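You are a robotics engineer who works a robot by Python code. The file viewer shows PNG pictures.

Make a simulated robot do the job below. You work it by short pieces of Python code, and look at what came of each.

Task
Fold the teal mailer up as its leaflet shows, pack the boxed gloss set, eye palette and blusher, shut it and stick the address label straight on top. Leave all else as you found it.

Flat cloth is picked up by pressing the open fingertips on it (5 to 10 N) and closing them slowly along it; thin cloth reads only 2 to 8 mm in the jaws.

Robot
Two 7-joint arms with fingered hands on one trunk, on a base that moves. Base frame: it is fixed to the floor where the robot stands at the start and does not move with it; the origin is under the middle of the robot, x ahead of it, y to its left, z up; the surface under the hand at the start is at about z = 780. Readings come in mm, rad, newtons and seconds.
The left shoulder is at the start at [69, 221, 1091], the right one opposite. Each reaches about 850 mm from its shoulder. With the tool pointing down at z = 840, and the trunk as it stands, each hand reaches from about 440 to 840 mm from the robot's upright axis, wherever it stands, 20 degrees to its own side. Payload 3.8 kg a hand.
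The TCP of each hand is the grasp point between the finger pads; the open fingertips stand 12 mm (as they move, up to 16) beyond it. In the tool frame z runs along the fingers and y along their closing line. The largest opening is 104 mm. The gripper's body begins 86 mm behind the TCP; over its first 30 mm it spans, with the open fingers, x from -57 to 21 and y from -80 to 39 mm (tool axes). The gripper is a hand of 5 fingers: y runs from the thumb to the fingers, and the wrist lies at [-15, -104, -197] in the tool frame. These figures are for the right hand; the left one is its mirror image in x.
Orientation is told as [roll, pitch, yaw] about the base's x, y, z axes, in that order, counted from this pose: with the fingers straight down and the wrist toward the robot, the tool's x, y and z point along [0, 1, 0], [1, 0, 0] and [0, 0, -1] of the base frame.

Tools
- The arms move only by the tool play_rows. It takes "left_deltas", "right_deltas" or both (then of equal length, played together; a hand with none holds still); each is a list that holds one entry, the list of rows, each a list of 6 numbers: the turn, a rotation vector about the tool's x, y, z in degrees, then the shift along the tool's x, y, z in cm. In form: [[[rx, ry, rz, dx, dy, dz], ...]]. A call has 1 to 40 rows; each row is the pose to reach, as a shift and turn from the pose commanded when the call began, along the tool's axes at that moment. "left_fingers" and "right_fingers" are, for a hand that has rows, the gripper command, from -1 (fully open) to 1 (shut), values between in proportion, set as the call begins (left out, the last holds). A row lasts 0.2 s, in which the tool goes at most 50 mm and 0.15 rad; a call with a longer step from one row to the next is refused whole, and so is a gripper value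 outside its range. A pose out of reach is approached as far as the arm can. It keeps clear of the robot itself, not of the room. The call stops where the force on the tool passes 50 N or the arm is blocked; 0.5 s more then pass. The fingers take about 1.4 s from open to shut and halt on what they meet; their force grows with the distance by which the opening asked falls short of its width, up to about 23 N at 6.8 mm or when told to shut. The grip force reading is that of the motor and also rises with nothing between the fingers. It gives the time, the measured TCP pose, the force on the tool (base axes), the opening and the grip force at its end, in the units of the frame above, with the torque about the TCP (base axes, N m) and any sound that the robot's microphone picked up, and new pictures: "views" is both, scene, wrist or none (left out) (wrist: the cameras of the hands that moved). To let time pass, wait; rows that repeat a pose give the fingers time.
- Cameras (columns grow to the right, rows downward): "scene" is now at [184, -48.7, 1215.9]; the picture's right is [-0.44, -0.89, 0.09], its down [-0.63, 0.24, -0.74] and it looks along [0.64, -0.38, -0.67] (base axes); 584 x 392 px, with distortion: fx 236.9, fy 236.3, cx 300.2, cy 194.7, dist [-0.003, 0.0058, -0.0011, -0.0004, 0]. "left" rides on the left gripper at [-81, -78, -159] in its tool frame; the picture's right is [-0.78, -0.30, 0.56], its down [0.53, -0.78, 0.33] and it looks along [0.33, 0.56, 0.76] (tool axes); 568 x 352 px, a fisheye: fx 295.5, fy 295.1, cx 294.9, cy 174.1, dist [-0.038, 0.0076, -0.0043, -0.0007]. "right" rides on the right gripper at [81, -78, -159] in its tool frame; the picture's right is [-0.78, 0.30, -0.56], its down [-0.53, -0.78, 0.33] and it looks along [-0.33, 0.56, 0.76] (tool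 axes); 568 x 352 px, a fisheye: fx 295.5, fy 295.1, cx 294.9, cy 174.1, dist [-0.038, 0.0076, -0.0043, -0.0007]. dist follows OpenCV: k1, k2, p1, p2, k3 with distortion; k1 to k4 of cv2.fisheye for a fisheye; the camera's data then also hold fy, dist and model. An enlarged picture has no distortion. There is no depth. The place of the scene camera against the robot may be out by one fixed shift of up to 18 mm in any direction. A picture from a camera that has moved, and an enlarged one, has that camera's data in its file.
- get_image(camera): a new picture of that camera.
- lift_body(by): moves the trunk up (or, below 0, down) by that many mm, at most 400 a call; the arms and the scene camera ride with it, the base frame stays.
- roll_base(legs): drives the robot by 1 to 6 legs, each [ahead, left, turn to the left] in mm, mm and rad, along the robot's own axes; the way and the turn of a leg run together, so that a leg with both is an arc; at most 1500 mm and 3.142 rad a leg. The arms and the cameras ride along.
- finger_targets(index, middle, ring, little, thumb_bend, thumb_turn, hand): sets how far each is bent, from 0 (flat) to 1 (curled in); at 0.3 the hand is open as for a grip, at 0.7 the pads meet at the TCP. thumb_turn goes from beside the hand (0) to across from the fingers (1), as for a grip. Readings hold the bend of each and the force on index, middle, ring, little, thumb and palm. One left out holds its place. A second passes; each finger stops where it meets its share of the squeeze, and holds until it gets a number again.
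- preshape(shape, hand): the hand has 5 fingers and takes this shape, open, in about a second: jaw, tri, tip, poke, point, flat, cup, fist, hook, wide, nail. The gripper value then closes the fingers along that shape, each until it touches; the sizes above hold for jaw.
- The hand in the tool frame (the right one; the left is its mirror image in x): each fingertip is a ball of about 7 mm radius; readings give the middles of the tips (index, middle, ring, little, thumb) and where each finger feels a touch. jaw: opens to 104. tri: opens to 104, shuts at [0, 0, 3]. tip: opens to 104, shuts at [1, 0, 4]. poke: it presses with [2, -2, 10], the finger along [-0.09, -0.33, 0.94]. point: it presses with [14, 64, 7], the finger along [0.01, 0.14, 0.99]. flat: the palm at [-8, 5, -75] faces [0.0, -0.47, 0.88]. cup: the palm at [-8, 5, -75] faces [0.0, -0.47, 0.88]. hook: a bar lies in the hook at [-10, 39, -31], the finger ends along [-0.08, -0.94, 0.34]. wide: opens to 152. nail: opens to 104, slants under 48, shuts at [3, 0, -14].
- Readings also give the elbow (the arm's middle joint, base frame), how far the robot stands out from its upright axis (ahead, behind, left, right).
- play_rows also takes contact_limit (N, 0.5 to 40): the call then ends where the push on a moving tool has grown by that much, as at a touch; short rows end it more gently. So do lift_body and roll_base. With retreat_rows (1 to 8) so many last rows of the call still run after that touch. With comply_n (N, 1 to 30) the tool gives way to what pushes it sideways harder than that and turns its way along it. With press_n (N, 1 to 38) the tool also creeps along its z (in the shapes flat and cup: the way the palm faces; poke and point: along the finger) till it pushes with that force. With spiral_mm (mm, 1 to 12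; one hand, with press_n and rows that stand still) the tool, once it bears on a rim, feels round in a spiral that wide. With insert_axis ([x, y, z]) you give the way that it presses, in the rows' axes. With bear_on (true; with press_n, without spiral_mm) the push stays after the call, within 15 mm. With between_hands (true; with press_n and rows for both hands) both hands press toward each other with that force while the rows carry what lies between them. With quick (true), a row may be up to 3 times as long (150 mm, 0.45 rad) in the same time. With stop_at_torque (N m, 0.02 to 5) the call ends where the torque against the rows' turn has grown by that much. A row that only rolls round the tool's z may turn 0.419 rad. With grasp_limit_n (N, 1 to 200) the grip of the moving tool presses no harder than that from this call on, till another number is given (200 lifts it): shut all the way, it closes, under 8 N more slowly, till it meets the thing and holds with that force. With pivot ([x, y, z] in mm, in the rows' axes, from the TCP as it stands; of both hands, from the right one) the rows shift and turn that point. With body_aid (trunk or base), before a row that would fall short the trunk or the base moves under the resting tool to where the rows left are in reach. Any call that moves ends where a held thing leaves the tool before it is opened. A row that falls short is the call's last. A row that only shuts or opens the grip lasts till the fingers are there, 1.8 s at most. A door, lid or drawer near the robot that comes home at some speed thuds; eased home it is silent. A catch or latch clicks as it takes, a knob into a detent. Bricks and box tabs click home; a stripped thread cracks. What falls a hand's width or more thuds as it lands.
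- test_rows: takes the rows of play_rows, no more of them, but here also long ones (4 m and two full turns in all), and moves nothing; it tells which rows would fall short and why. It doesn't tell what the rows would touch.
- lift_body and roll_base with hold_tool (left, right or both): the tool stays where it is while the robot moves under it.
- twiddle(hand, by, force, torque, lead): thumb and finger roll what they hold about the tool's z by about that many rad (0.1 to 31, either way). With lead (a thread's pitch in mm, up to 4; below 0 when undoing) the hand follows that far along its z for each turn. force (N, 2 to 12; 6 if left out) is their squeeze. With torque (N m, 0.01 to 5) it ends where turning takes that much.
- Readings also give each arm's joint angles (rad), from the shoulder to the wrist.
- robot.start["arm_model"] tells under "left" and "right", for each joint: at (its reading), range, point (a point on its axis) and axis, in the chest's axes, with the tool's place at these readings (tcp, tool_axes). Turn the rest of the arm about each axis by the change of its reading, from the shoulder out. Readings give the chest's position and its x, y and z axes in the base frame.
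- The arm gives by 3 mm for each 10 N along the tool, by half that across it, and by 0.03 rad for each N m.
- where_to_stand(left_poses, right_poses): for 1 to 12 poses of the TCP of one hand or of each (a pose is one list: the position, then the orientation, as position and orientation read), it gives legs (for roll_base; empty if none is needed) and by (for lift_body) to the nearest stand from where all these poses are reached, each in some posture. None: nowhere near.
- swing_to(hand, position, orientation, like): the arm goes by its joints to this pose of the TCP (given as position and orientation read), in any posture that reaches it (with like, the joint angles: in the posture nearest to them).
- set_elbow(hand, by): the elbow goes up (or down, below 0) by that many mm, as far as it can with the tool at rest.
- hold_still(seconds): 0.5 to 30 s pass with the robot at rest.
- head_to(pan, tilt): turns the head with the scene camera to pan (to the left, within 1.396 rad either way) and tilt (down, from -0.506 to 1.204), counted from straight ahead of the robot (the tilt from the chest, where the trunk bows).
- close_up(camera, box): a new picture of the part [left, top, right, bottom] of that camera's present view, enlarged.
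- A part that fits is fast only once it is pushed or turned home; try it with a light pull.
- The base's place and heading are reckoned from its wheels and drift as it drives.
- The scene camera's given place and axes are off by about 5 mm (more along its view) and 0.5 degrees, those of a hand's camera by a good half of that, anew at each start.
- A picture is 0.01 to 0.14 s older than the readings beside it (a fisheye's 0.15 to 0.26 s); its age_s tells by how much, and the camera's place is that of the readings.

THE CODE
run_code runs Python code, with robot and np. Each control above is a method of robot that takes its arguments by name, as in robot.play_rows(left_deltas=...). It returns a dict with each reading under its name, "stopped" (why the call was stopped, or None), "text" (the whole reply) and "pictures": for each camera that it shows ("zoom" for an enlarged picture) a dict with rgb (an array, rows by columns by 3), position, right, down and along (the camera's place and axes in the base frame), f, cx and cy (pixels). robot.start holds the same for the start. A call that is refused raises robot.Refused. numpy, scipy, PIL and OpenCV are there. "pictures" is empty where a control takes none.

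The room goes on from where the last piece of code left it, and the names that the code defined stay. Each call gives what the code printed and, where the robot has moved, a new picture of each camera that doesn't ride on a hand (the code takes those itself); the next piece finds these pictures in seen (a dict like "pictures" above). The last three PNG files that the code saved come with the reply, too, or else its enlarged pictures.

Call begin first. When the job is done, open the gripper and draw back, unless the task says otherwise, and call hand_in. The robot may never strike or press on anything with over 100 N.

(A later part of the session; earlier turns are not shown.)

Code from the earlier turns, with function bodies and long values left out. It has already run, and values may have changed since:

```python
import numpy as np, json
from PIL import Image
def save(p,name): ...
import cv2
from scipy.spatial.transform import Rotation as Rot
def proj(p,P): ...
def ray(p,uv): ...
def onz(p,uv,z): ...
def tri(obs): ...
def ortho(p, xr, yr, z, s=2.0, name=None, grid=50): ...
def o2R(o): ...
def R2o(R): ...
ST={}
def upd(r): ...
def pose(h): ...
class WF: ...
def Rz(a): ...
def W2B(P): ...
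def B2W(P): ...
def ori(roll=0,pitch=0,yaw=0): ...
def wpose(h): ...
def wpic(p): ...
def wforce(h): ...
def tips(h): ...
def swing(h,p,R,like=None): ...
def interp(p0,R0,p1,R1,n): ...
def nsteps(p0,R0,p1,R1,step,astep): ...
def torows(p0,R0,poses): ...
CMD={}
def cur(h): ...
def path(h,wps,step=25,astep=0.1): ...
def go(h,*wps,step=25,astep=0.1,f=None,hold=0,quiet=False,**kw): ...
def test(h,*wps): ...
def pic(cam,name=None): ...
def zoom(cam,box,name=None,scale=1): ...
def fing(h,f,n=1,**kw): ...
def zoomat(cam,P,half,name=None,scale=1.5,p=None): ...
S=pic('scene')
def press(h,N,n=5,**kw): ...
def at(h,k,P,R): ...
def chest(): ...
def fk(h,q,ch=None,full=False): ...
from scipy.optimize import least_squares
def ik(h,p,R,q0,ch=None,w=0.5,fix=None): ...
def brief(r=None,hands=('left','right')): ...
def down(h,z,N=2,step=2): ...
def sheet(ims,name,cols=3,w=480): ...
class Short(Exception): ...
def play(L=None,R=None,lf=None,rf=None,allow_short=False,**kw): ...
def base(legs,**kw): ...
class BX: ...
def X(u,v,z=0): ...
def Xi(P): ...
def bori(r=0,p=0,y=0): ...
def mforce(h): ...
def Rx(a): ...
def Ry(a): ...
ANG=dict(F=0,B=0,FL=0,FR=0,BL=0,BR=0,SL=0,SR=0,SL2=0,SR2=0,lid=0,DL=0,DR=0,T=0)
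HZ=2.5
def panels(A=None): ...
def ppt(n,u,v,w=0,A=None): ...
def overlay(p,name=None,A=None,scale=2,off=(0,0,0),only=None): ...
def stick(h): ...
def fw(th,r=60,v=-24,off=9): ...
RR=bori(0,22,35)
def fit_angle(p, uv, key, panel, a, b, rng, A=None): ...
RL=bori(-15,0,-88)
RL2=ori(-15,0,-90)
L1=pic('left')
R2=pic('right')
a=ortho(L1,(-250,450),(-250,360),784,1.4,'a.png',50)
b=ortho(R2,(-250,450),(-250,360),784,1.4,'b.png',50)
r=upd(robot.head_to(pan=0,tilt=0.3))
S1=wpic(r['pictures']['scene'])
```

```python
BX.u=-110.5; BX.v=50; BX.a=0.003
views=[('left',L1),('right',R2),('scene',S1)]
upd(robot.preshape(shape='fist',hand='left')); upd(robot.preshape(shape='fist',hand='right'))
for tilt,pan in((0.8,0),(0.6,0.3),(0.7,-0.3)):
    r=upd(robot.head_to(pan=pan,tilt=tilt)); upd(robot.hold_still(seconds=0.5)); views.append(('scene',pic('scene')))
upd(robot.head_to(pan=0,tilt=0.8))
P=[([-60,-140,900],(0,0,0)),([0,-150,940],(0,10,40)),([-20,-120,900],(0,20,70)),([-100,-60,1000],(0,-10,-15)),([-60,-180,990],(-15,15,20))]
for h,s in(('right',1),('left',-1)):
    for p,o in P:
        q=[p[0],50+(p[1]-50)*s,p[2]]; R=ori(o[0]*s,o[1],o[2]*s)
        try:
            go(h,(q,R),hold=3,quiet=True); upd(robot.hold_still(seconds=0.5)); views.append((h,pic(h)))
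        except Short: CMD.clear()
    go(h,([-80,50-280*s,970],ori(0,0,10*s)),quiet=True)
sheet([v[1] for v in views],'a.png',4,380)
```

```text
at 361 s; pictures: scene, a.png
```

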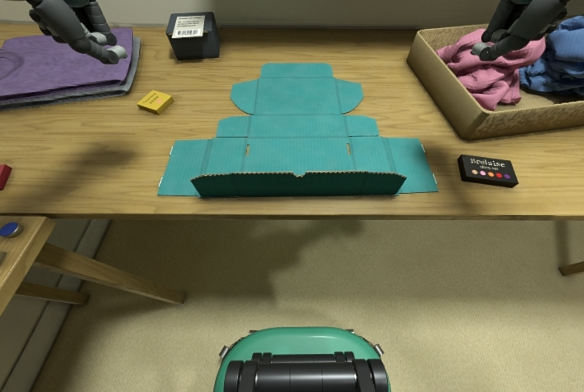

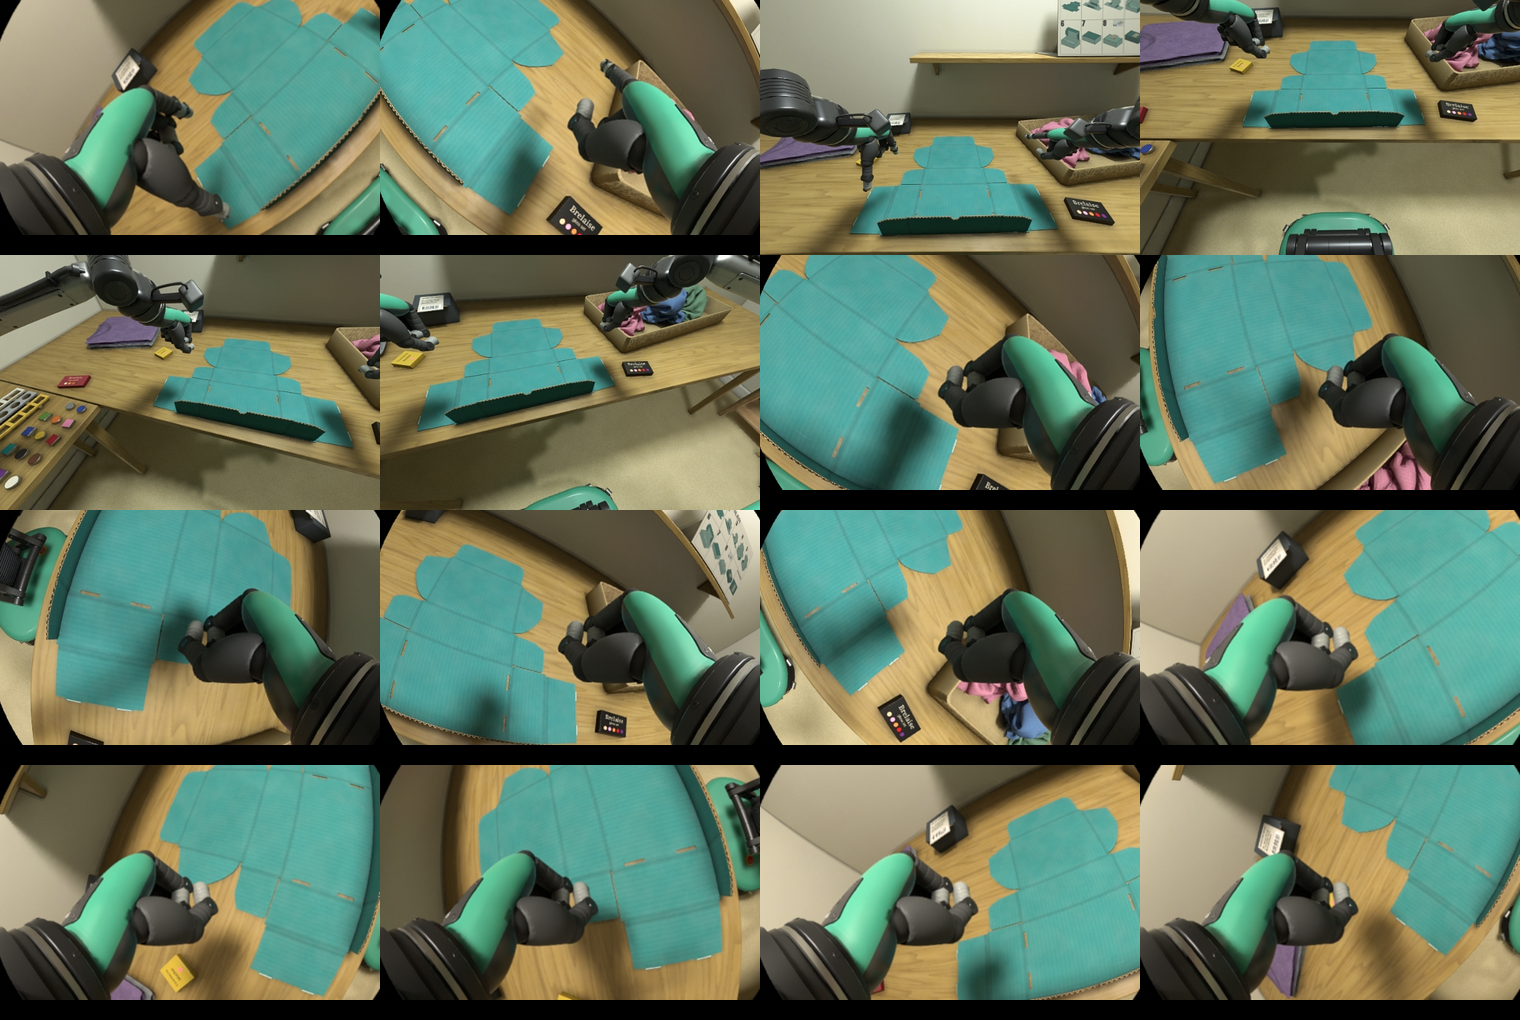

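```python
def teal(rgb):
    a=np.asarray(rgb).astype(np.float32); t=(a[...,2]-a[...,0])/(a.sum(-1)+30); return t
def patch(p,c,half,s=2,z=784):
    g=np.arange(-half*s,half*s+1)/s; U,V=np.meshgrid(g,g,indexing='ij')
    P=np.stack([c[0]+U,c[1]+V,np.full_like(U,z)],-1); uv=proj(p,P).astype(np.float32)
    H,W=p['rgb'].shape[:2]
    ok=(uv[...,0].min()>0)&(uv[...,0].max()<W-1)&(uv[...,1].min()>0)&(uv[...,1].max()<H-1)
    return cv2.remap(teal(p['rgb']),uv[...,0],uv[...,1],cv2.INTER_LINEAR,borderMode=cv2.BORDER_REPLICATE),ok
def modelpatch(c,half,s=2):
    k=4; n=(2*half*s+1); M=np.zeros((n*k,n*k),np.uint8)
    def px(P): return np.round(np.stack([(P[:,1]-c[1]+half)*s*k+k/2,(P[:,0]-c[0]+half)*s*k+k/2],-1)).astype(np.int32)
    for nme,(T,poly) in panels({'F':0}).items(): cv2.fillPoly(M,[px(np.array([X(*q) for q in poly]))],255)
    for a in(1,-1):
        for b in(1,-1): cv2.fillPoly(M,[px(np.array([X(a*u,b*v) for u,v in[(25,105.5),(56,105.5),(56,111),(25,111)]]))],0)
    M=cv2.resize(M.astype(np.float32)/255,(n,n),interpolation=cv2.INTER_AREA); return cv2.GaussianBlur(M,(0,0),2)
KP=[(u,v*s) for s in(1,-1) for u,v in[(40,108),(-40,108),(71,269),(-71,269),(76,186),(138,175),(272,168),(296,103),(362,93),(152,118)]]
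obs=[]
for vi,(cam,p) in enumerate(views):
    for ki,k in enumerate(KP):
        c=X(*k); m=30 if cam=='scene' else 10
        _,ok=patch(p,c,22)
        if not ok: continue
        I,_=patch(p,c,20+m); T=modelpatch(c,20)
        r_=cv2.matchTemplate(I,T,cv2.TM_CCOEFF_NORMED); i,j=np.unravel_index(r_.argmax(),r_.shape)
        if r_.max()>(0.7 if abs(k[0])==40 else 0.93) and 0<i<r_.shape[0]-1 and 0<j<r_.shape[1]-1:
            d=np.array([i/2-m,j/2-m]); obs.append((vi,ki,proj(p,[c[0]+d[0],c[1]+d[1],784]),d))
print(len(obs),[sum(o[0]==i for o in obs) for i in range(len(views))])
def corr(p,x):
    M=np.stack([p['right'],p['down'],p['along']],1); q=dict(p)
    M2=M@Rot.from_rotvec(x[:3]).as_matrix(); q['right'],q['down'],q['along']=M2.T
    q['position']=p['position']+M@x[3:6]+(x[6:9] if len(x)>6 else 0); return q
def unpack(x): return {'left':x[0:6],'right':x[6:12],'scene':x[12:21]},x[21:24],x[24:].reshape(-1,2)
def resid(x):
    c,b,dk=unpack(x); qs=[corr(p,c[cam]) for cam,p in views]; out=[]
    for vi,ki,uv,_ in obs:
        P=np.r_[b[:2],0]+Rz(b[2])@np.r_[np.array(KP[ki])+dk[ki],784]
        out+=list((proj(qs[vi],P)-uv)/0.6)
    for k in('left','right'): out+=list(c[k][:3]/0.005)+list(c[k][3:]/3)
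    out+=list(c['scene'][:3]/0.009)+list(c['scene'][3:6]/5)+list(c['scene'][6:]/12)+list(dk.ravel()/1.5)
    return np.array(out)
x0=np.zeros(24+2*len(KP)); x0[21:24]=BX.u,BX.v,BX.a
sol=least_squares(resid,x0,loss='soft_l1',x_scale='jac'); CAL,b,dk=unpack(sol.x)
print({k:np.round(v,4) for k,v in CAL.items()},b,np.round(dk,1).tolist())
e=resid(sol.x)[:2*len(obs)]*0.6; print(np.percentile(abs(e),[50,90,99]))
```

```text
177 [13, 10, 14, 11, 13, 10, 11, 11, 8, 16, 10, 9, 11, 8, 12, 10]
{'left': array([ 7.0000e-04,  2.9000e-03, -5.8000e-03, -7.4540e-01, -2.4364e+00,
       -1.5970e+00]), 'right': array([-2.0000e-04,  4.6000e-03, -5.0000e-04, -1.1877e+00,  9.6600e-01,
       -2.1690e+00]), 'scene': array([ 9.20000e-03,  8.60000e-03,  3.50000e-03, -3.57170e+00,
       -9.38400e-01, -1.56910e+00,  1.38665e+01,  6.65690e+00,
        3.33550e+00])} [-1.09834923e+02  4.86580538e+01  1.05726470e-02] [[-0.4, 0.4], [0.2, 0.5], [-0.5, 0.6], [0.4, 0.6], [0.2, 0.5], [-0.4, 0.6], [-1.0, 0.9], [0.7, 0.9], [1.2, -0.1], [-0.2, 1.8], [-0.3, -0.5], [0.1, -0.7], [-0.8, -1.0], [0.3, -0.3], [-0.0, -0.5], [-0.6, -0.9], [-0.6, -1.3], [1.0, -0.6], [1.4, 0.4], [-0.1, -1.6]]
[0.1728418  0.50897217 1.06295552]
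at 361 s; pictures: none, as the robot has not moved
```

```python
BX.u,BX.v,BX.a=b
def pic(cam,name=None):
    p=corr(wpic(robot.get_image(camera=cam)['pictures'][cam]),CAL[cam])
    if name: save(p,name)
    return p
def zoom(cam,box,name=None,scale=1):
    r=robot.close_up(camera=cam,box=[int(b) for b in box]); p=corr(wpic(r['pictures']['zoom']),CAL[cam])
    im=Image.fromarray(np.asarray(p['rgb']).astype(np.uint8))
    if scale!=1: im=im.resize((int(im.width*scale),int(im.height*scale)),Image.LANCZOS)
    if name: im.save(name)
    return p
print(tri([(corr(S1,CAL['scene']),(230.5,89)),(corr(S,CAL['scene']),(213,135)),(corr(wpic(robot.start['pictures']['scene']),CAL['scene']),(168,8))]))
Sc=pic('scene'); print('wall foot',onz(corr(S1,CAL['scene']),(300,181),781))
upd(robot.preshape(shape='nail',hand='right')); fing('right',0.3,4); print(ST['right_fingertips'])
RR=bori(0,5,0)
test('right',at('right',0,X(380,-20,80),RR),at('right',0,X(380,-20,8),RR))
```

```text
(array([ 285.21625985,  226.6269218 , 1147.26363518]), [np.float64(4.130809257237584), np.float64(3.746241537016543), np.float64(1.073743165352951)])
wall foot [471.5018839   40.35280039 781.        ]
[[2.3, 25.6, -13.9], [-8.7, -3.4, -46.7], [-24.7, -6.9, -55.6], [-36.1, -7.2, -61.0], [0.8, -26.0, -15.2]]
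right hand would fall short: row 3, 4 (row 3: the arm is stretched; short by 116.0 mm and 0.035 rad; no clear posture reaches the last pose from here; it does with the base 100.0 mm ahead and 0.0 to the left and the trunk moved by -150.0; with body_aid the robot looks for a place from which the rows are in reach)
right fingertips at the last pose, as now bent (base frame): [[926.0, -277.0, 789.0], [898.0, -282.0, 825.0], [891.0, -297.0, 833.0], [888.0, -308.0, 839.0], [875.0, -266.0, 795.0]]
at 365 s; pictures: scene
```

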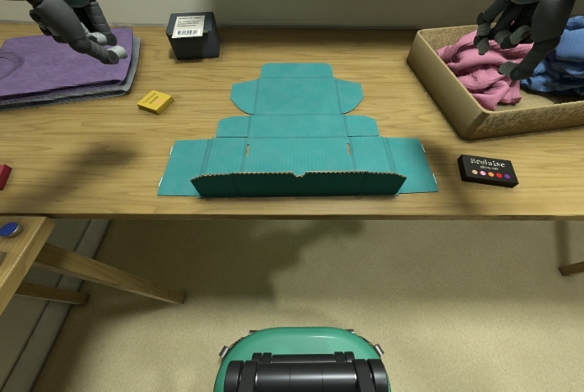

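```python
go('left',([-110,300,960],ori(0,0,-50)),quiet=True); go('right',([-60,-170,980],ori(0,0,10)),quiet=True)
base([[130,20,0]])
upd(robot.preshape(shape='tip',hand='left'))
RL=bori(0,0,-85)
test('left',(X(15,35,130),RL),(X(15,35,15),RL))
RR=bori(0,8,0)
test('right',at('right',0,X(380,-20,80),RR),at('right',0,X(380,-20,8),RR))
R2=pic('right'); overlay(R2,'a.png')
```

```text
t=370 stop=
 left p=[ 25.3 318.2 951.7] o=[  0.3   1.  -49.9] F=[ 0.3 -1.3 -0.2] open=0.0 ff=[0.0, 0.0, 0.1, 0.1, 0.1, 0.0]
 right p=[  70.7 -151.   979.8] o=[ 0.3  0.3 10.1] F=[ 0.5 -0.4  0.7] open=36.4 ff=[0.0, 0.0, 0.0, 0.1, 0.0, 0.1]
base [-493.5   60.4    0. ] -0.29 [626.0, 338.0, 565.0, 538.0]
every row is in reach
left fingertips at the last pose, as now bent (base frame): [[573.0, -191.0, 794.0], [592.0, -133.0, 844.0], [609.0, -131.0, 852.0], [620.0, -132.0, 858.0], [591.0, -78.0, 795.0]]
every row is in reach
right fingertips at the last pose, as now bent (base frame): [[925.0, -275.0, 789.0], [900.0, -279.0, 826.0], [893.0, -294.0, 835.0], [890.0, -305.0, 841.0], [876.0, -262.0, 798.0]]
at 371 s; pictures: scene, a.png
```

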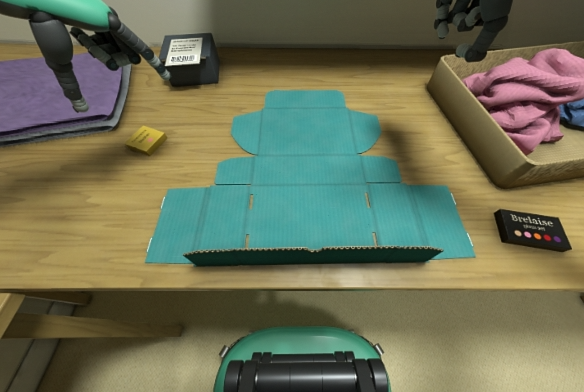

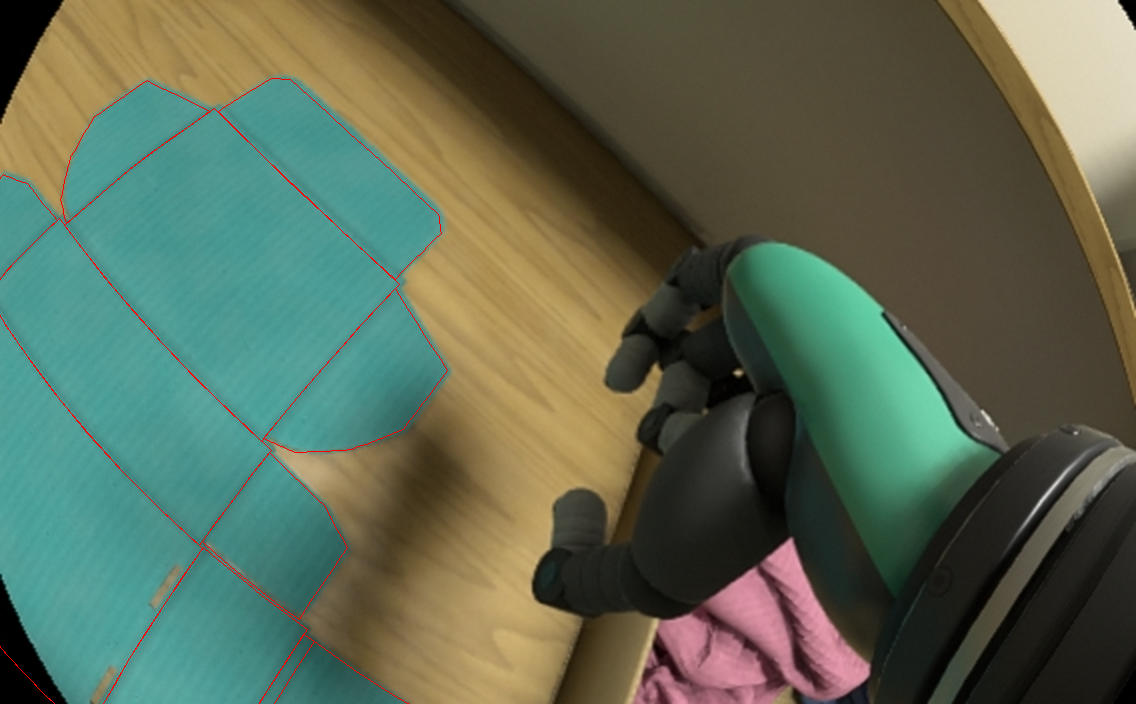

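```python
def hold(h,P,R,N=20,f=-1,hgt=130):
    P=np.array(P,float)
    go(h,(P+[0,0,hgt],R),f=f,quiet=True); go(h,(P+[0,0,18],R),step=15,hold=2,quiet=True)
    p=cur(h)[0].copy(); p[2]-=22; go(h,p,step=2,contact_limit=2.5,quiet=True)
    press(h,N,bear_on=True); print(np.round(Xi(tips(h)[[0,4]]),1))
hold('left',X(10,25,0),RL,20)
go('right',at('right',0,X(382,-8,150),RR),quiet=True)
go('right',at('right',0,X(382,-8,17),RR),step=15,hold=3)
down('right',760); print(Xi(tips('right')[[0,4]]),ST['right_touch'])
p0,R0=cur('right'); p0=p0.copy()
for d in [4,6,8,10,12,14,16,18]:
    r=go('right',(p0+[-d,0,0],R0),step=2,hold=3,quiet=True)
    print(d,np.round(Xi(tips('right')[0]),1),mforce('right'),ST['right_finger forces'],ST['right_touch'][0],ST['right_fingertips'][0])
    if mforce('right')[0]>5: break
zoomat('right',tips('right')[0],60,'a.png',1.2)
```

```text
t=380 stop=stopped in row 7 (left hand): the force on the tool changed by as much as was asked; the commanded pose now li
 left p=[-101.    72.6  790.4] o=[  0.    0.1 -84.5] F=[-0.2  0.4  1. ] open=89.1 ff=[0.7, 0.1, 0.1, 0.0, 0.4, 0.1]
t=382 stop=
 left p=[-100.6   69.7  789.9] o=[  0.2  -0.6 -84.5] F=[-1.6  0.4 20. ] open=89.0 ff=[12.2, 0.1, 0.0, 0.0, 8.0, 0.1]
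[[ 13.7 -34.9   6.3]
 [  4.4  82.5   7.6]]
t=388 stop=
 right p=[246.7  43.9 787.9] o=[0.1 7.6 0.7] F=[-0.  -0.3 -0.8] open=36.4 ff=[0.0, 0.0, 0.0, 0.1, 0.1, 0.1]
t=390 stop=stopped in row 8 (right hand): the force on the tool changed by as much as was asked; the commanded pose now l
 right p=[248.3  43.1 776.6] o=[0.2 7.6 0.7] F=[-0.3  0.4  0.1] open=36.4 ff=[0.3, 0.0, 0.1, 0.0, 0.0, 0.0]
[[385.99152243  -7.08461434   5.7129087 ]
 [334.24640127  -8.66296772  14.09212323]] [[4.1, 30.5, -7.0], None, None, None, None]
4 [380.5  -7.7   5.8] [-0.03  0.07  0.44] [0.6, 0.1, 0.1, 0.0, 0.1, 0.0] [5.2, 28.3, -6.8] [2.3, 26.4, -13.7]
6 [377.9  -7.7   5.5] [0.31 0.01 0.85] [0.8, 0.1, 0.1, 0.0, 0.0, 0.0] [4.3, 30.2, -7.7] [1.7, 25.6, -13.7]
8 [376.8  -7.7   5.9] [ 0.4  -0.18  0.89] [0.7, 0.0, 0.0, 0.0, 0.0, 0.0] [3.6, 31.4, -7.7] [1.9, 26.0, -13.8]
10 [375.9  -8.9   6.7] [ 3.33 -0.04  2.32] [4.6, 0.0, 0.0, 0.0, 0.0, 0.0] [0.4, 22.6, -7.5] [0.6, 27.0, -14.2]
12 [375.1  -7.1   5.7] [5.66 1.32 1.55] [7.1, 0.0, 0.0, 0.0, 0.1, 0.0] [-0.9, 23.8, -7.8] [1.9, 27.1, -12.7]
at 397 s; pictures: scene, a.png
```

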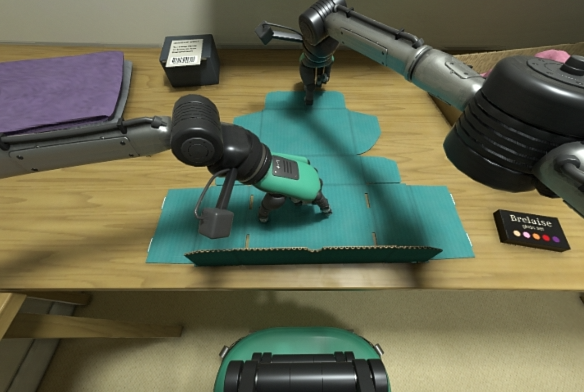

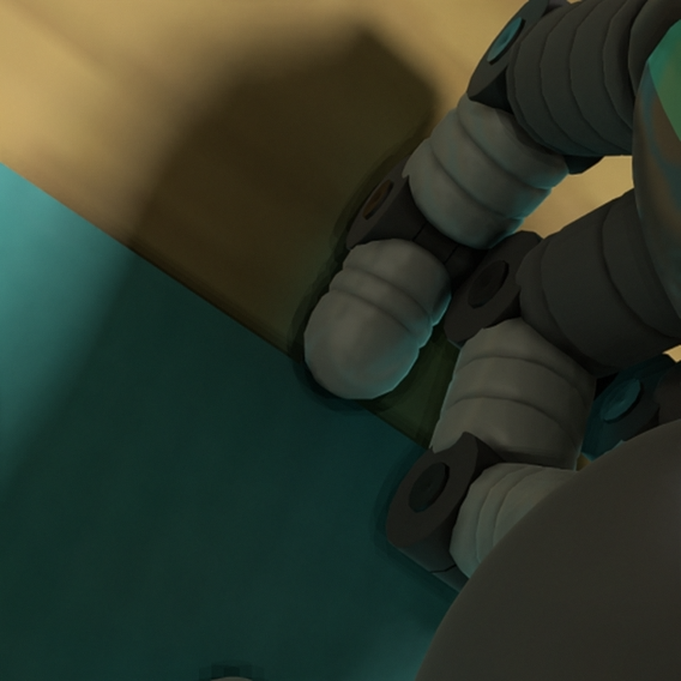

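```python
def arc_lift(h,cpt,hinge,out,phis,Ft,Rfun,state=None,gain=0.5,step=3,cam=None):
    # hinge: work point; out: horizontal unit vector from hinge to the edge
    up=np.array([0,0,1.]); p0,R0=cur(h); c=p0+R0@cpt-hinge
    ax=np.cross(out,up); lat=c@ax
    rho=np.hypot(c@out,c[2]); ph=np.degrees(np.arctan2(c[2],c@out))
    for t in phis:
        n=max(1,int(abs(t-ph)*np.pi/180*rho/step)); seq=[]
        for a in np.linspace(ph,t,n+1)[1:]:
            e=out*np.cos(np.radians(a))+up*np.sin(np.radians(a)); R=Rfun(a)
            seq.append((hinge+rho*e+lat*ax-R@cpt,R))
        seq+=[seq[-1]]*3; ph=t
        r=play(L=seq) if h=='left' else play(R=seq)
        F=mforce(h); fr=F@e; ft=-F@np.cross(ax,e)
        print(t,'rho',round(rho,1),'Fr %.1f Ft %.1f'%(fr,ft),ST[h+'_finger forces'],[x for x in ST.get(h+'_touch',[]) if x])
        if max(ST[h+'_finger forces'])<0.5 or r['stopped']: print('lost',r['stopped']); return False
        rho+=np.clip((fr-(Ft(t) if callable(Ft) else Ft))*gain,-1.5,1.5)
    return True
cpt=np.array([1,22.5,-7.8])
ok=arc_lift('right',cpt,X(78,0,2.5),Rz(BX.a)@np.array([1.,0,0]),[0.3,1,2,4,7,10,14,18,22],5.5,lambda a:bori(0,8-0.5*max(a,0),0))
```

```text
0.3 rho 291.4 Fr 9.2 Ft 0.3 [9.8, 0.0, 0.0, 0.1, 0.1, 0.0] [[-2.6, 20.6, -7.1]]
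1 rho 292.9 Fr 7.9 Ft 0.4 [8.1, 0.0, 0.1, 0.0, 0.0, 0.0] [[-2.1, 19.6, -8.0]]
2 rho 294.1 Fr 5.9 Ft 0.2 [5.2, 0.1, 0.0, 0.0, 0.0, 0.0] [[-3.5, 20.0, -8.1]]
4 rho 294.2 Fr 3.2 Ft 0.2 [2.4, 0.0, 0.1, 0.0, 0.1, 0.0] [[-3.3, 21.2, -7.4]]
7 rho 293.1 Fr 1.8 Ft 0.9 [1.2, 0.0, 0.0, 0.0, 0.0, 0.0] [[-3.5, 20.9, -8.0]]
10 rho 291.6 Fr 0.1 Ft -0.1 [0.1, 0.1, 0.1, 0.0, 0.0, 0.0] [[-3.5, 20.9, -8.0]]
lost None
at 407 s; pictures: scene
```

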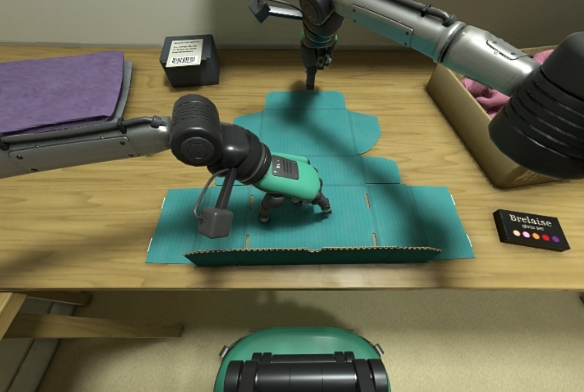

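```python
def arc_press(h,cpt,hinge,out,phis,N,Rfun,step=3):
    up=np.array([0,0,1.]); ax=np.cross(out,up)
    for t in phis:
        CMD.pop(h,None); p0,R0=wpose(h); c=p0+R0@cpt-hinge; lat=c@ax
        rho=np.hypot(c@out,c[2]); ph=np.degrees(np.arctan2(c[2],c@out))
        n=min(37,max(2,int(abs(t-ph)*np.pi/180*rho/step))); seq=[]
        ev=lambda a: out*np.cos(np.radians(a))+up*np.sin(np.radians(a))
        for a in np.linspace(ph,t,n+1)[1:]:
            R=R0@Rfun(ph).T@Rfun(a); seq.append((hinge+rho*ev(a)+lat*ax-R@cpt,R))
        seq+=[seq[-1]]*2
        kw=dict(press_n=N,insert_axis=list(map(float,R0.T@(-ev((t+ph)/2)))))
        r=play(L=seq,**kw) if h=='left' else play(R=seq,**kw)
        F=mforce(h); e=ev(t); fr=F@e; ft=-F@np.cross(ax,e)
        p0,R0=wpose(h); c=p0+R0@cpt-hinge
        print(t,'rho %.1f phi %.1f lat %.1f'%(np.hypot(c@out,c[2]),np.degrees(np.arctan2(c[2],c@out)),c@ax),'Fr %.1f Ft %.1f'%(fr,ft),ST[h+'_finger forces'],[x for x in ST.get(h+'_touch',[]) if x])
        if max(ST[h+'_finger forces'])<1.5 or r['stopped']: print('lost',r['stopped']); return False
    return True
RR=bori(0,6,0)
go('right',at('right',0,X(384,-8,60),RR),quiet=True)
go('right',at('right',0,X(384,-8,14),RR),step=15,hold=3,quiet=True)
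down('right',760); print(Xi(tips('right')[[0,4]]),ST['right_touch'])
p0,R0=cur('right'); p0=p0.copy()
for d in [4,6,8,10,12,14,16,18]:
    r=go('right',(p0+[-d,0,0],R0),step=2,hold=3,quiet=True)
    print(d,np.round(Xi(tips('right')[0]),1),mforce('right'))
    if mforce('right')[0]>4: break
OUTU=Rz(BX.a)@np.array([1.,0,0])
Rf=lambda a:bori(0,6-0.5*max(a,0),0)
ok=arc_press('right',cpt,X(78,0,2.5),OUTU,[1.5,4,8,13],6,Rf)
```

```text
t=413 stop=stopped in row 6 (right hand): the force on the tool changed by as much as was asked; the commanded pose now l
 right p=[247.6  43.7 775.7] o=[-0.1  6.   0.3] F=[-0.2 -0.7  1.1] open=36.3 ff=[1.5, 0.0, 0.1, 0.0, 0.0, 0.1]
[[383.7020828   -7.01673239   6.32381069]
 [333.06724603  -7.78340397  12.5153791 ]] [[4.7, 25.0, -7.0], None, None, None, None]
4 [378.9  -8.    5. ] [1.16 0.81 2.83]
6 [376.3  -7.9   6.2] [ 0.5  -0.17  1.83]
8 [377.2  -7.9   6.8] [ 0.03 -0.3   1.32]
10 [373.6  -9.    7.1] [1.31 0.23 1.13]
12 [373.8  -8.9   5.6] [4.97 0.59 1.85]
1.5 rho 290.6 phi 1.5 lat 9.6 Fr 7.4 Ft 0.7 [7.8, 0.0, 0.0, 0.1, 0.0, 0.0] [[-2.0, 22.3, -8.4]]
4 rho 292.6 phi 3.6 lat 10.1 Fr 7.2 Ft 0.1 [7.1, 0.0, 0.1, 0.1, 0.0, 0.0] [[-1.1, 19.8, -8.8]]
8 rho 292.7 phi 8.0 lat 8.7 Fr 4.8 Ft 0.4 [4.5, 0.0, 0.0, 0.0, 0.0, 0.1] [[-1.5, 19.8, -8.3]]
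13 rho 290.4 phi 13.2 lat 8.0 Fr 5.3 Ft 0.8 [5.3, 0.1, 0.1, 0.1, 0.0, 0.0] [[-2.5, 21.5, -8.0]]
at 427 s; pictures: scene
```

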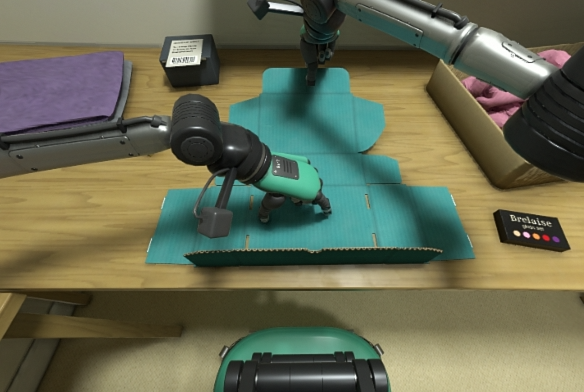

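```python
ok=arc_press('right',cpt,X(78,0,2.5),OUTU,[19,25,31],4,Rf)
Sc=pic('scene'); z=zoom('scene',[200,20,440,200]); overlay(z,'a.png',dict(B=22,lid=12,T=3))
L1=pic('left'); overlay(L1,'b.png',dict(B=22,lid=12,T=3))
```

```text
19 rho 289.6 phi 18.8 lat 9.0 Fr 2.8 Ft 1.0 [2.3, 0.0, 0.1, 0.0, 0.0, 0.0] [[-2.6, 19.8, -7.9]]
25 rho 278.3 phi 25.4 lat 10.5 Fr 0.1 Ft -0.1 [0.1, 0.0, 0.0, 0.1, 0.0, 0.0] [[-2.6, 19.8, -7.9]]
lost None
at 436 s; pictures: scene, a.png, b.png
```

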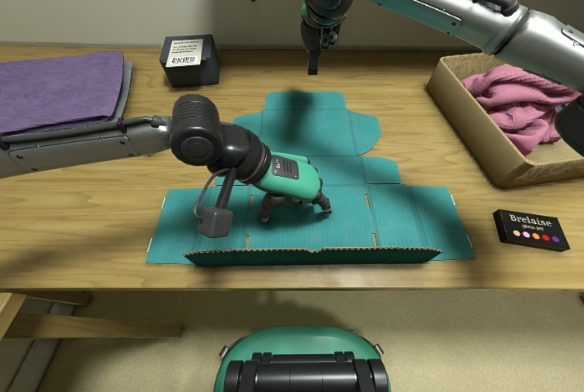

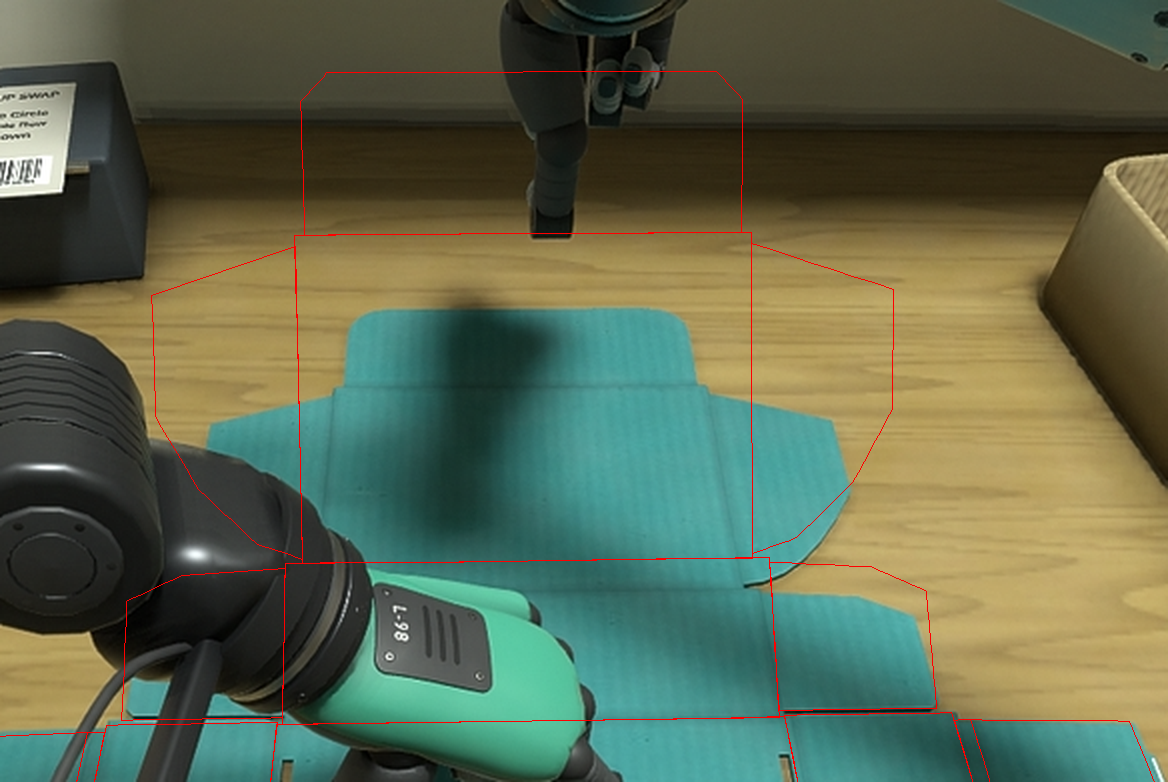

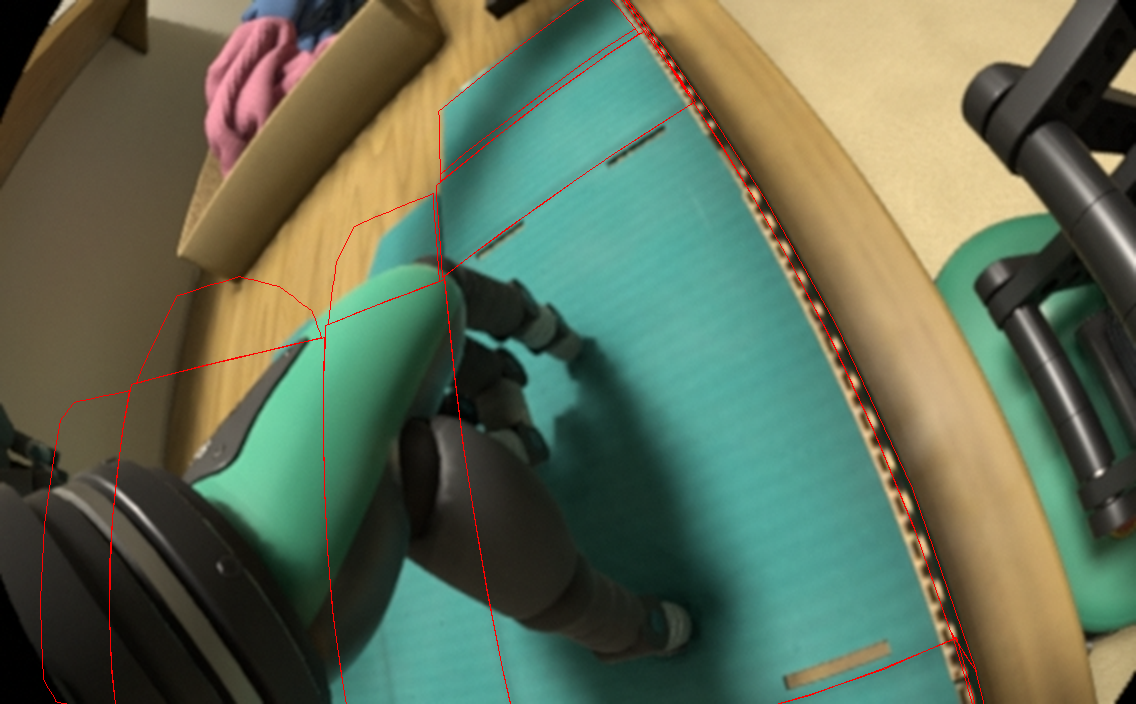

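```python
CMD.clear() if False else CMD.pop('right',None)
go('right',at('right',0,X(360,-8,130),bori(0,0,0)),quiet=True)
for kw in [dict(thumb_turn=0.2,thumb_bend=0.5),dict(middle=0.0),dict(middle=0.3),dict(middle=0.5),dict(middle=0.6),dict(middle=0.68),dict(middle=0.75),dict(middle=0.0)]:
    upd(robot.finger_targets(hand='right',**kw)); r=upd(robot.hold_still(seconds=0.5)); print(kw,r['right_bend'],r['right_fingertips'])
zoomat('scene',tips('right')[0],60,'a.png',1.5)
```

```text
{'thumb_turn': 0.2, 'thumb_bend': 0.5} [0.67, 0.93, 0.95, 0.96, 0.36, 0.91] [[2.1, 25.4, -14.0], [-8.7, -3.4, -46.7], [-24.7, -6.9, -55.6], [-36.1, -7.2, -61.0], [23.6, -29.2, -3.1]]
{'middle': 0.0} [0.66, 0.67, 0.95, 0.96, 0.39, 0.73] [[1.9, 26.0, -13.8], [-10.9, 23.1, -10.3], [-24.7, -6.9, -55.6], [-36.1, -7.2, -61.0], [44.3, -44.4, -4.4]]
{'middle': 0.3} [0.67, 0.3, 0.95, 0.96, 0.49, 0.33] [[1.4, 25.5, -14.2], [-11.8, 59.0, 3.5], [-24.7, -6.9, -55.6], [-36.1, -7.2, -61.0], [85.2, -23.5, -36.3]]
{'middle': 0.5} [0.67, 0.49, 0.95, 0.96, 0.51, 0.17] [[1.4, 25.5, -14.2], [-11.6, 34.1, 4.6], [-24.7, -6.9, -55.6], [-36.1, -7.2, -61.0], [92.6, -17.5, -45.9]]
{'middle': 0.6} [0.68, 0.59, 0.95, 0.96, 0.51, 0.17] [[1.4, 25.5, -14.2], [-12.8, 21.0, 5.0], [-24.7, -6.9, -55.6], [-36.1, -7.2, -61.0], [92.6, -17.5, -45.9]]
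{'middle': 0.68} [0.67, 0.68, 0.95, 0.96, 0.51, 0.17] [[1.4, 25.5, -14.2], [-11.5, 9.6, 4.1], [-24.7, -6.9, -55.6], [-36.1, -7.2, -61.0], [92.6, -17.5, -45.9]]
{'middle': 0.75} [0.67, 0.75, 0.95, 0.96, 0.51, 0.17] [[1.4, 25.5, -14.2], [-10.7, -3.2, -5.1], [-24.7, -6.9, -55.6], [-36.1, -7.2, -61.0], [92.6, -17.5, -45.9]]
{'middle': 0.0} [0.66, 0.25, 0.95, 0.96, 0.51, 0.17] [[2.6, 26.3, -14.7], [-11.5, 66.7, 6.7], [-24.7, -6.9, -55.6], [-36.1, -7.2, -61.0], [92.6, -17.5, -45.9]]
at 454 s; pictures: scene, a.png
```

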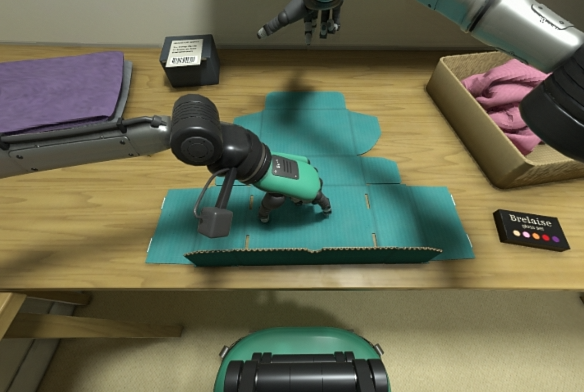

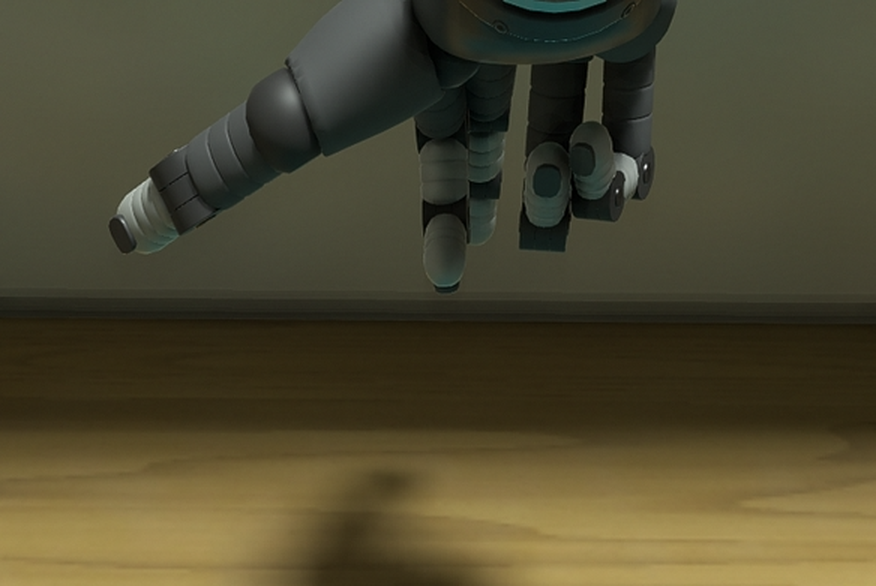

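```python
r=upd(robot.hold_still(seconds=1.5)); print(r['right_fingertips'])
RR=bori(0,0,0)
go('right',at('right',0,X(386,-8,60),RR),quiet=True)
go('right',at('right',0,X(386,-8,14),RR),step=15,hold=3,quiet=True)
down('right',760); print(Xi(tips('right')[[0,1]]),ST['right_touch'])
p0,R0=cur('right'); p0=p0.copy()
for d in [4,6,8,10,12,14,16,18,20]:
    r=go('right',(p0+[-d,0,0],R0),step=2,hold=3,quiet=True)
    print(d,np.round(Xi(tips('right')[0]),1),mforce('right'))
    if mforce('right')[0]>4: break
Rf=lambda a:RR
ok=arc_press('right',cpt,X(78,0,2.5),OUTU,[1.5,4,7,11],7,Rf)
if ok:
    upd(robot.finger_targets(hand='right',middle=0.58)); r=upd(robot.hold_still(seconds=1.5)); brief(r,('right',)); print(r['right_fingertips'],r['right_touch'])
zoomat('right',tips('right')[0],70,'a.png',1.2)
```

```text
[[2.6, 26.3, -14.7], [-10.7, 108.1, -21.6], [-24.7, -6.9, -55.6], [-36.1, -7.2, -61.0], [92.6, -17.5, -45.9]]
t=462 stop=stopped in row 6 (right hand): the force on the tool changed by as much as was asked; the commanded pose now l
 right p=[249.4  42.8 773.6] o=[ 0.2 -0.3  0.6] F=[-0.1 -0.5  0.2] open=90.8 ff=[0.2, 0.1, 0.0, 0.0, 0.0, 0.1]
[[384.04024459  -7.60311398   6.93310825]
 [467.0951019  -20.48017472  14.6972556 ]] [[4.5, 21.5, -7.5], None, None, None, None]
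4 [380.   -7.1   7.5] [-0.18 -0.21  0.59]
6 [378.5  -6.7   7.2] [0.39 0.38 0.64]
8 [377.2  -5.9   7.1] [-0.09  0.46  0.83]
10 [373.8  -7.5   6.4] [0.17 0.13 0.87]
12 [374.5  -6.8   7.5] [0.91 0.36 1.28]
14 [373.   -7.7   6.7] [2.1  0.32 1.9 ]
16 [373.3  -8.8   6.1] [3.64 0.17 1.76]
18 [372.7  -7.1   7.7] [4.62 0.83 2.99]
1.5 rho 287.4 phi 1.0 lat 7.6 Fr 5.1 Ft -0.2 [5.1, 0.0, 0.1, 0.0, 0.1, 0.0] [[-2.0, 26.6, -6.6]]
4 rho 285.4 phi 4.0 lat 7.7 Fr 6.2 Ft -0.2 [6.1, 0.0, 0.1, 0.0, 0.0, 0.0] [[-2.5, 28.0, -6.0]]
7 rho 285.4 phi 7.1 lat 7.6 Fr 6.0 Ft 0.4 [6.5, 0.0, 0.1, 0.1, 0.0, 0.0] [[-3.4, 28.4, -6.3]]
11 rho 283.6 phi 11.0 lat 8.1 Fr 6.4 Ft 0.3 [6.3, 0.1, 0.1, 0.1, 0.0, 0.1] [[-2.8, 28.5, -5.7]]
t=481 stop=
 right p=[224.1  42.8 829.9] o=[ 0.1 -0.2  0.5] F=[5.8 0.2 0.8] open=94.3 ff=[6.4, 0.1, 0.1, 0.0, 0.0, 0.1]
[[1.7, 31.5, -12.6], [-11.4, 36.5, 11.9], [-24.7, -6.9, -55.6], [-36.1, -7.2, -61.0], [92.6, -17.5, -45.9]] [[-2.6, 28.8, -6.3], None, None, None, None]
at 481 s; pictures: scene, a.png
```

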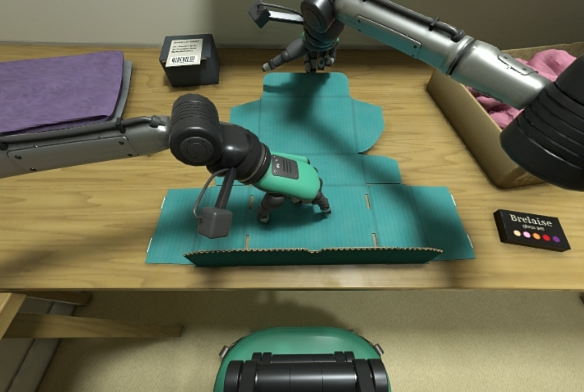

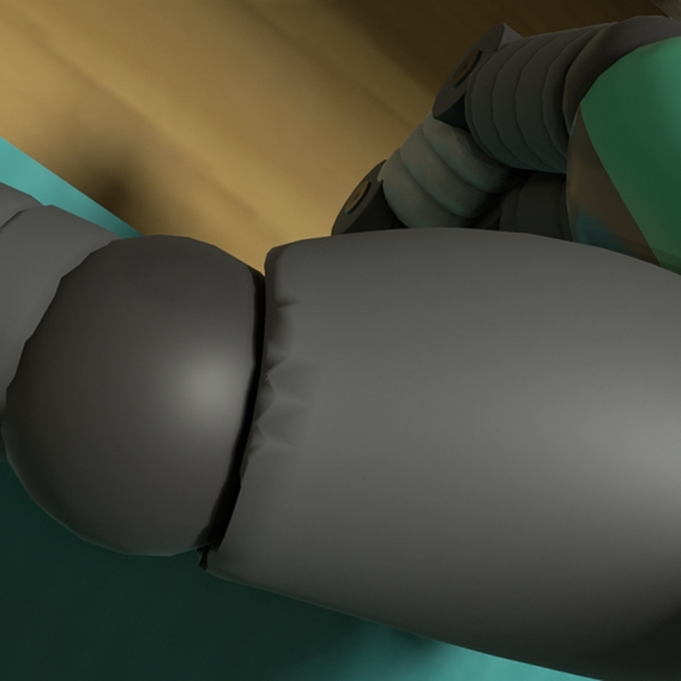

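```python
for m in [0.6,0.63,0.66,0.69,0.72]:
    r=upd(robot.finger_targets(hand='right',middle=m)); r=upd(robot.hold_still(seconds=0.5))
    print(m,r['right_bend'][:2],r['right_fingertips'][:2],r['right_finger forces'][:2],mforce('right'),r['right_touch'][:2])
    if r['right_finger forces'][1]>1: break
```

```text
0.6 [0.6, 0.59] [[2.0, 31.0, -14.6], [-11.9, 21.4, 3.7]] [6.9, 4.5] [ 8.53 -0.44  1.52] [[-2.4, 27.2, -8.4], [-12.0, 27.0, -5.4]]
at 485 s; pictures: scene
```

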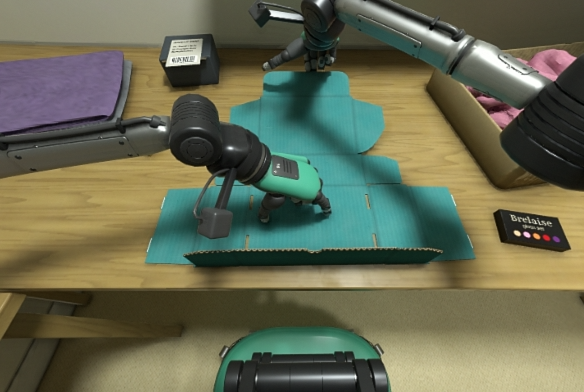

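```python
cpt=np.array([-8,27,-6.])
ok=arc_press('right',cpt,X(78,0,2.5),OUTU,[16,22],3.5,Rf)
ok=ok and arc_press('right',cpt,X(78,0,2.5),OUTU,[27,32],2.5,Rf)
print(ST['right_fingertips'][:2])
z=zoom('scene',[200,0,440,200]); overlay(z,'a.png',dict(B=22,lid=12,T=3))
L1=pic('left'); overlay(L1,'b.png',dict(B=22,lid=12,T=3))
```

```text
16 rho 290.0 phi 15.8 lat 17.8 Fr 4.2 Ft 0.4 [4.9, 1.6, 0.1, 0.0, 0.1, 0.1] [[0.4, 26.5, -10.2], [-10.4, 26.5, -8.2]]
22 rho 288.8 phi 21.9 lat 17.6 Fr 2.4 Ft 0.8 [4.1, 0.4, 0.0, 0.1, 0.0, 0.1] [[-0.4, 24.5, -9.0], [-11.3, 25.3, -8.2]]
27 rho 289.0 phi 27.3 lat 17.1 Fr 1.2 Ft 1.1 [3.0, 0.1, 0.1, 0.0, 0.2, 0.0] [[-0.3, 24.0, -9.2]]
32 rho 289.0 phi 31.9 lat 17.4 Fr 1.8 Ft 0.7 [2.8, 0.7, 0.0, 0.0, 0.1, 0.0] [[0.1, 25.2, -10.2], [-11.2, 16.2, -1.9]]
[[2.1, 27.3, -12.9], [-11.1, 20.8, 3.9]]
at 499 s; pictures: scene, a.png, b.png
```

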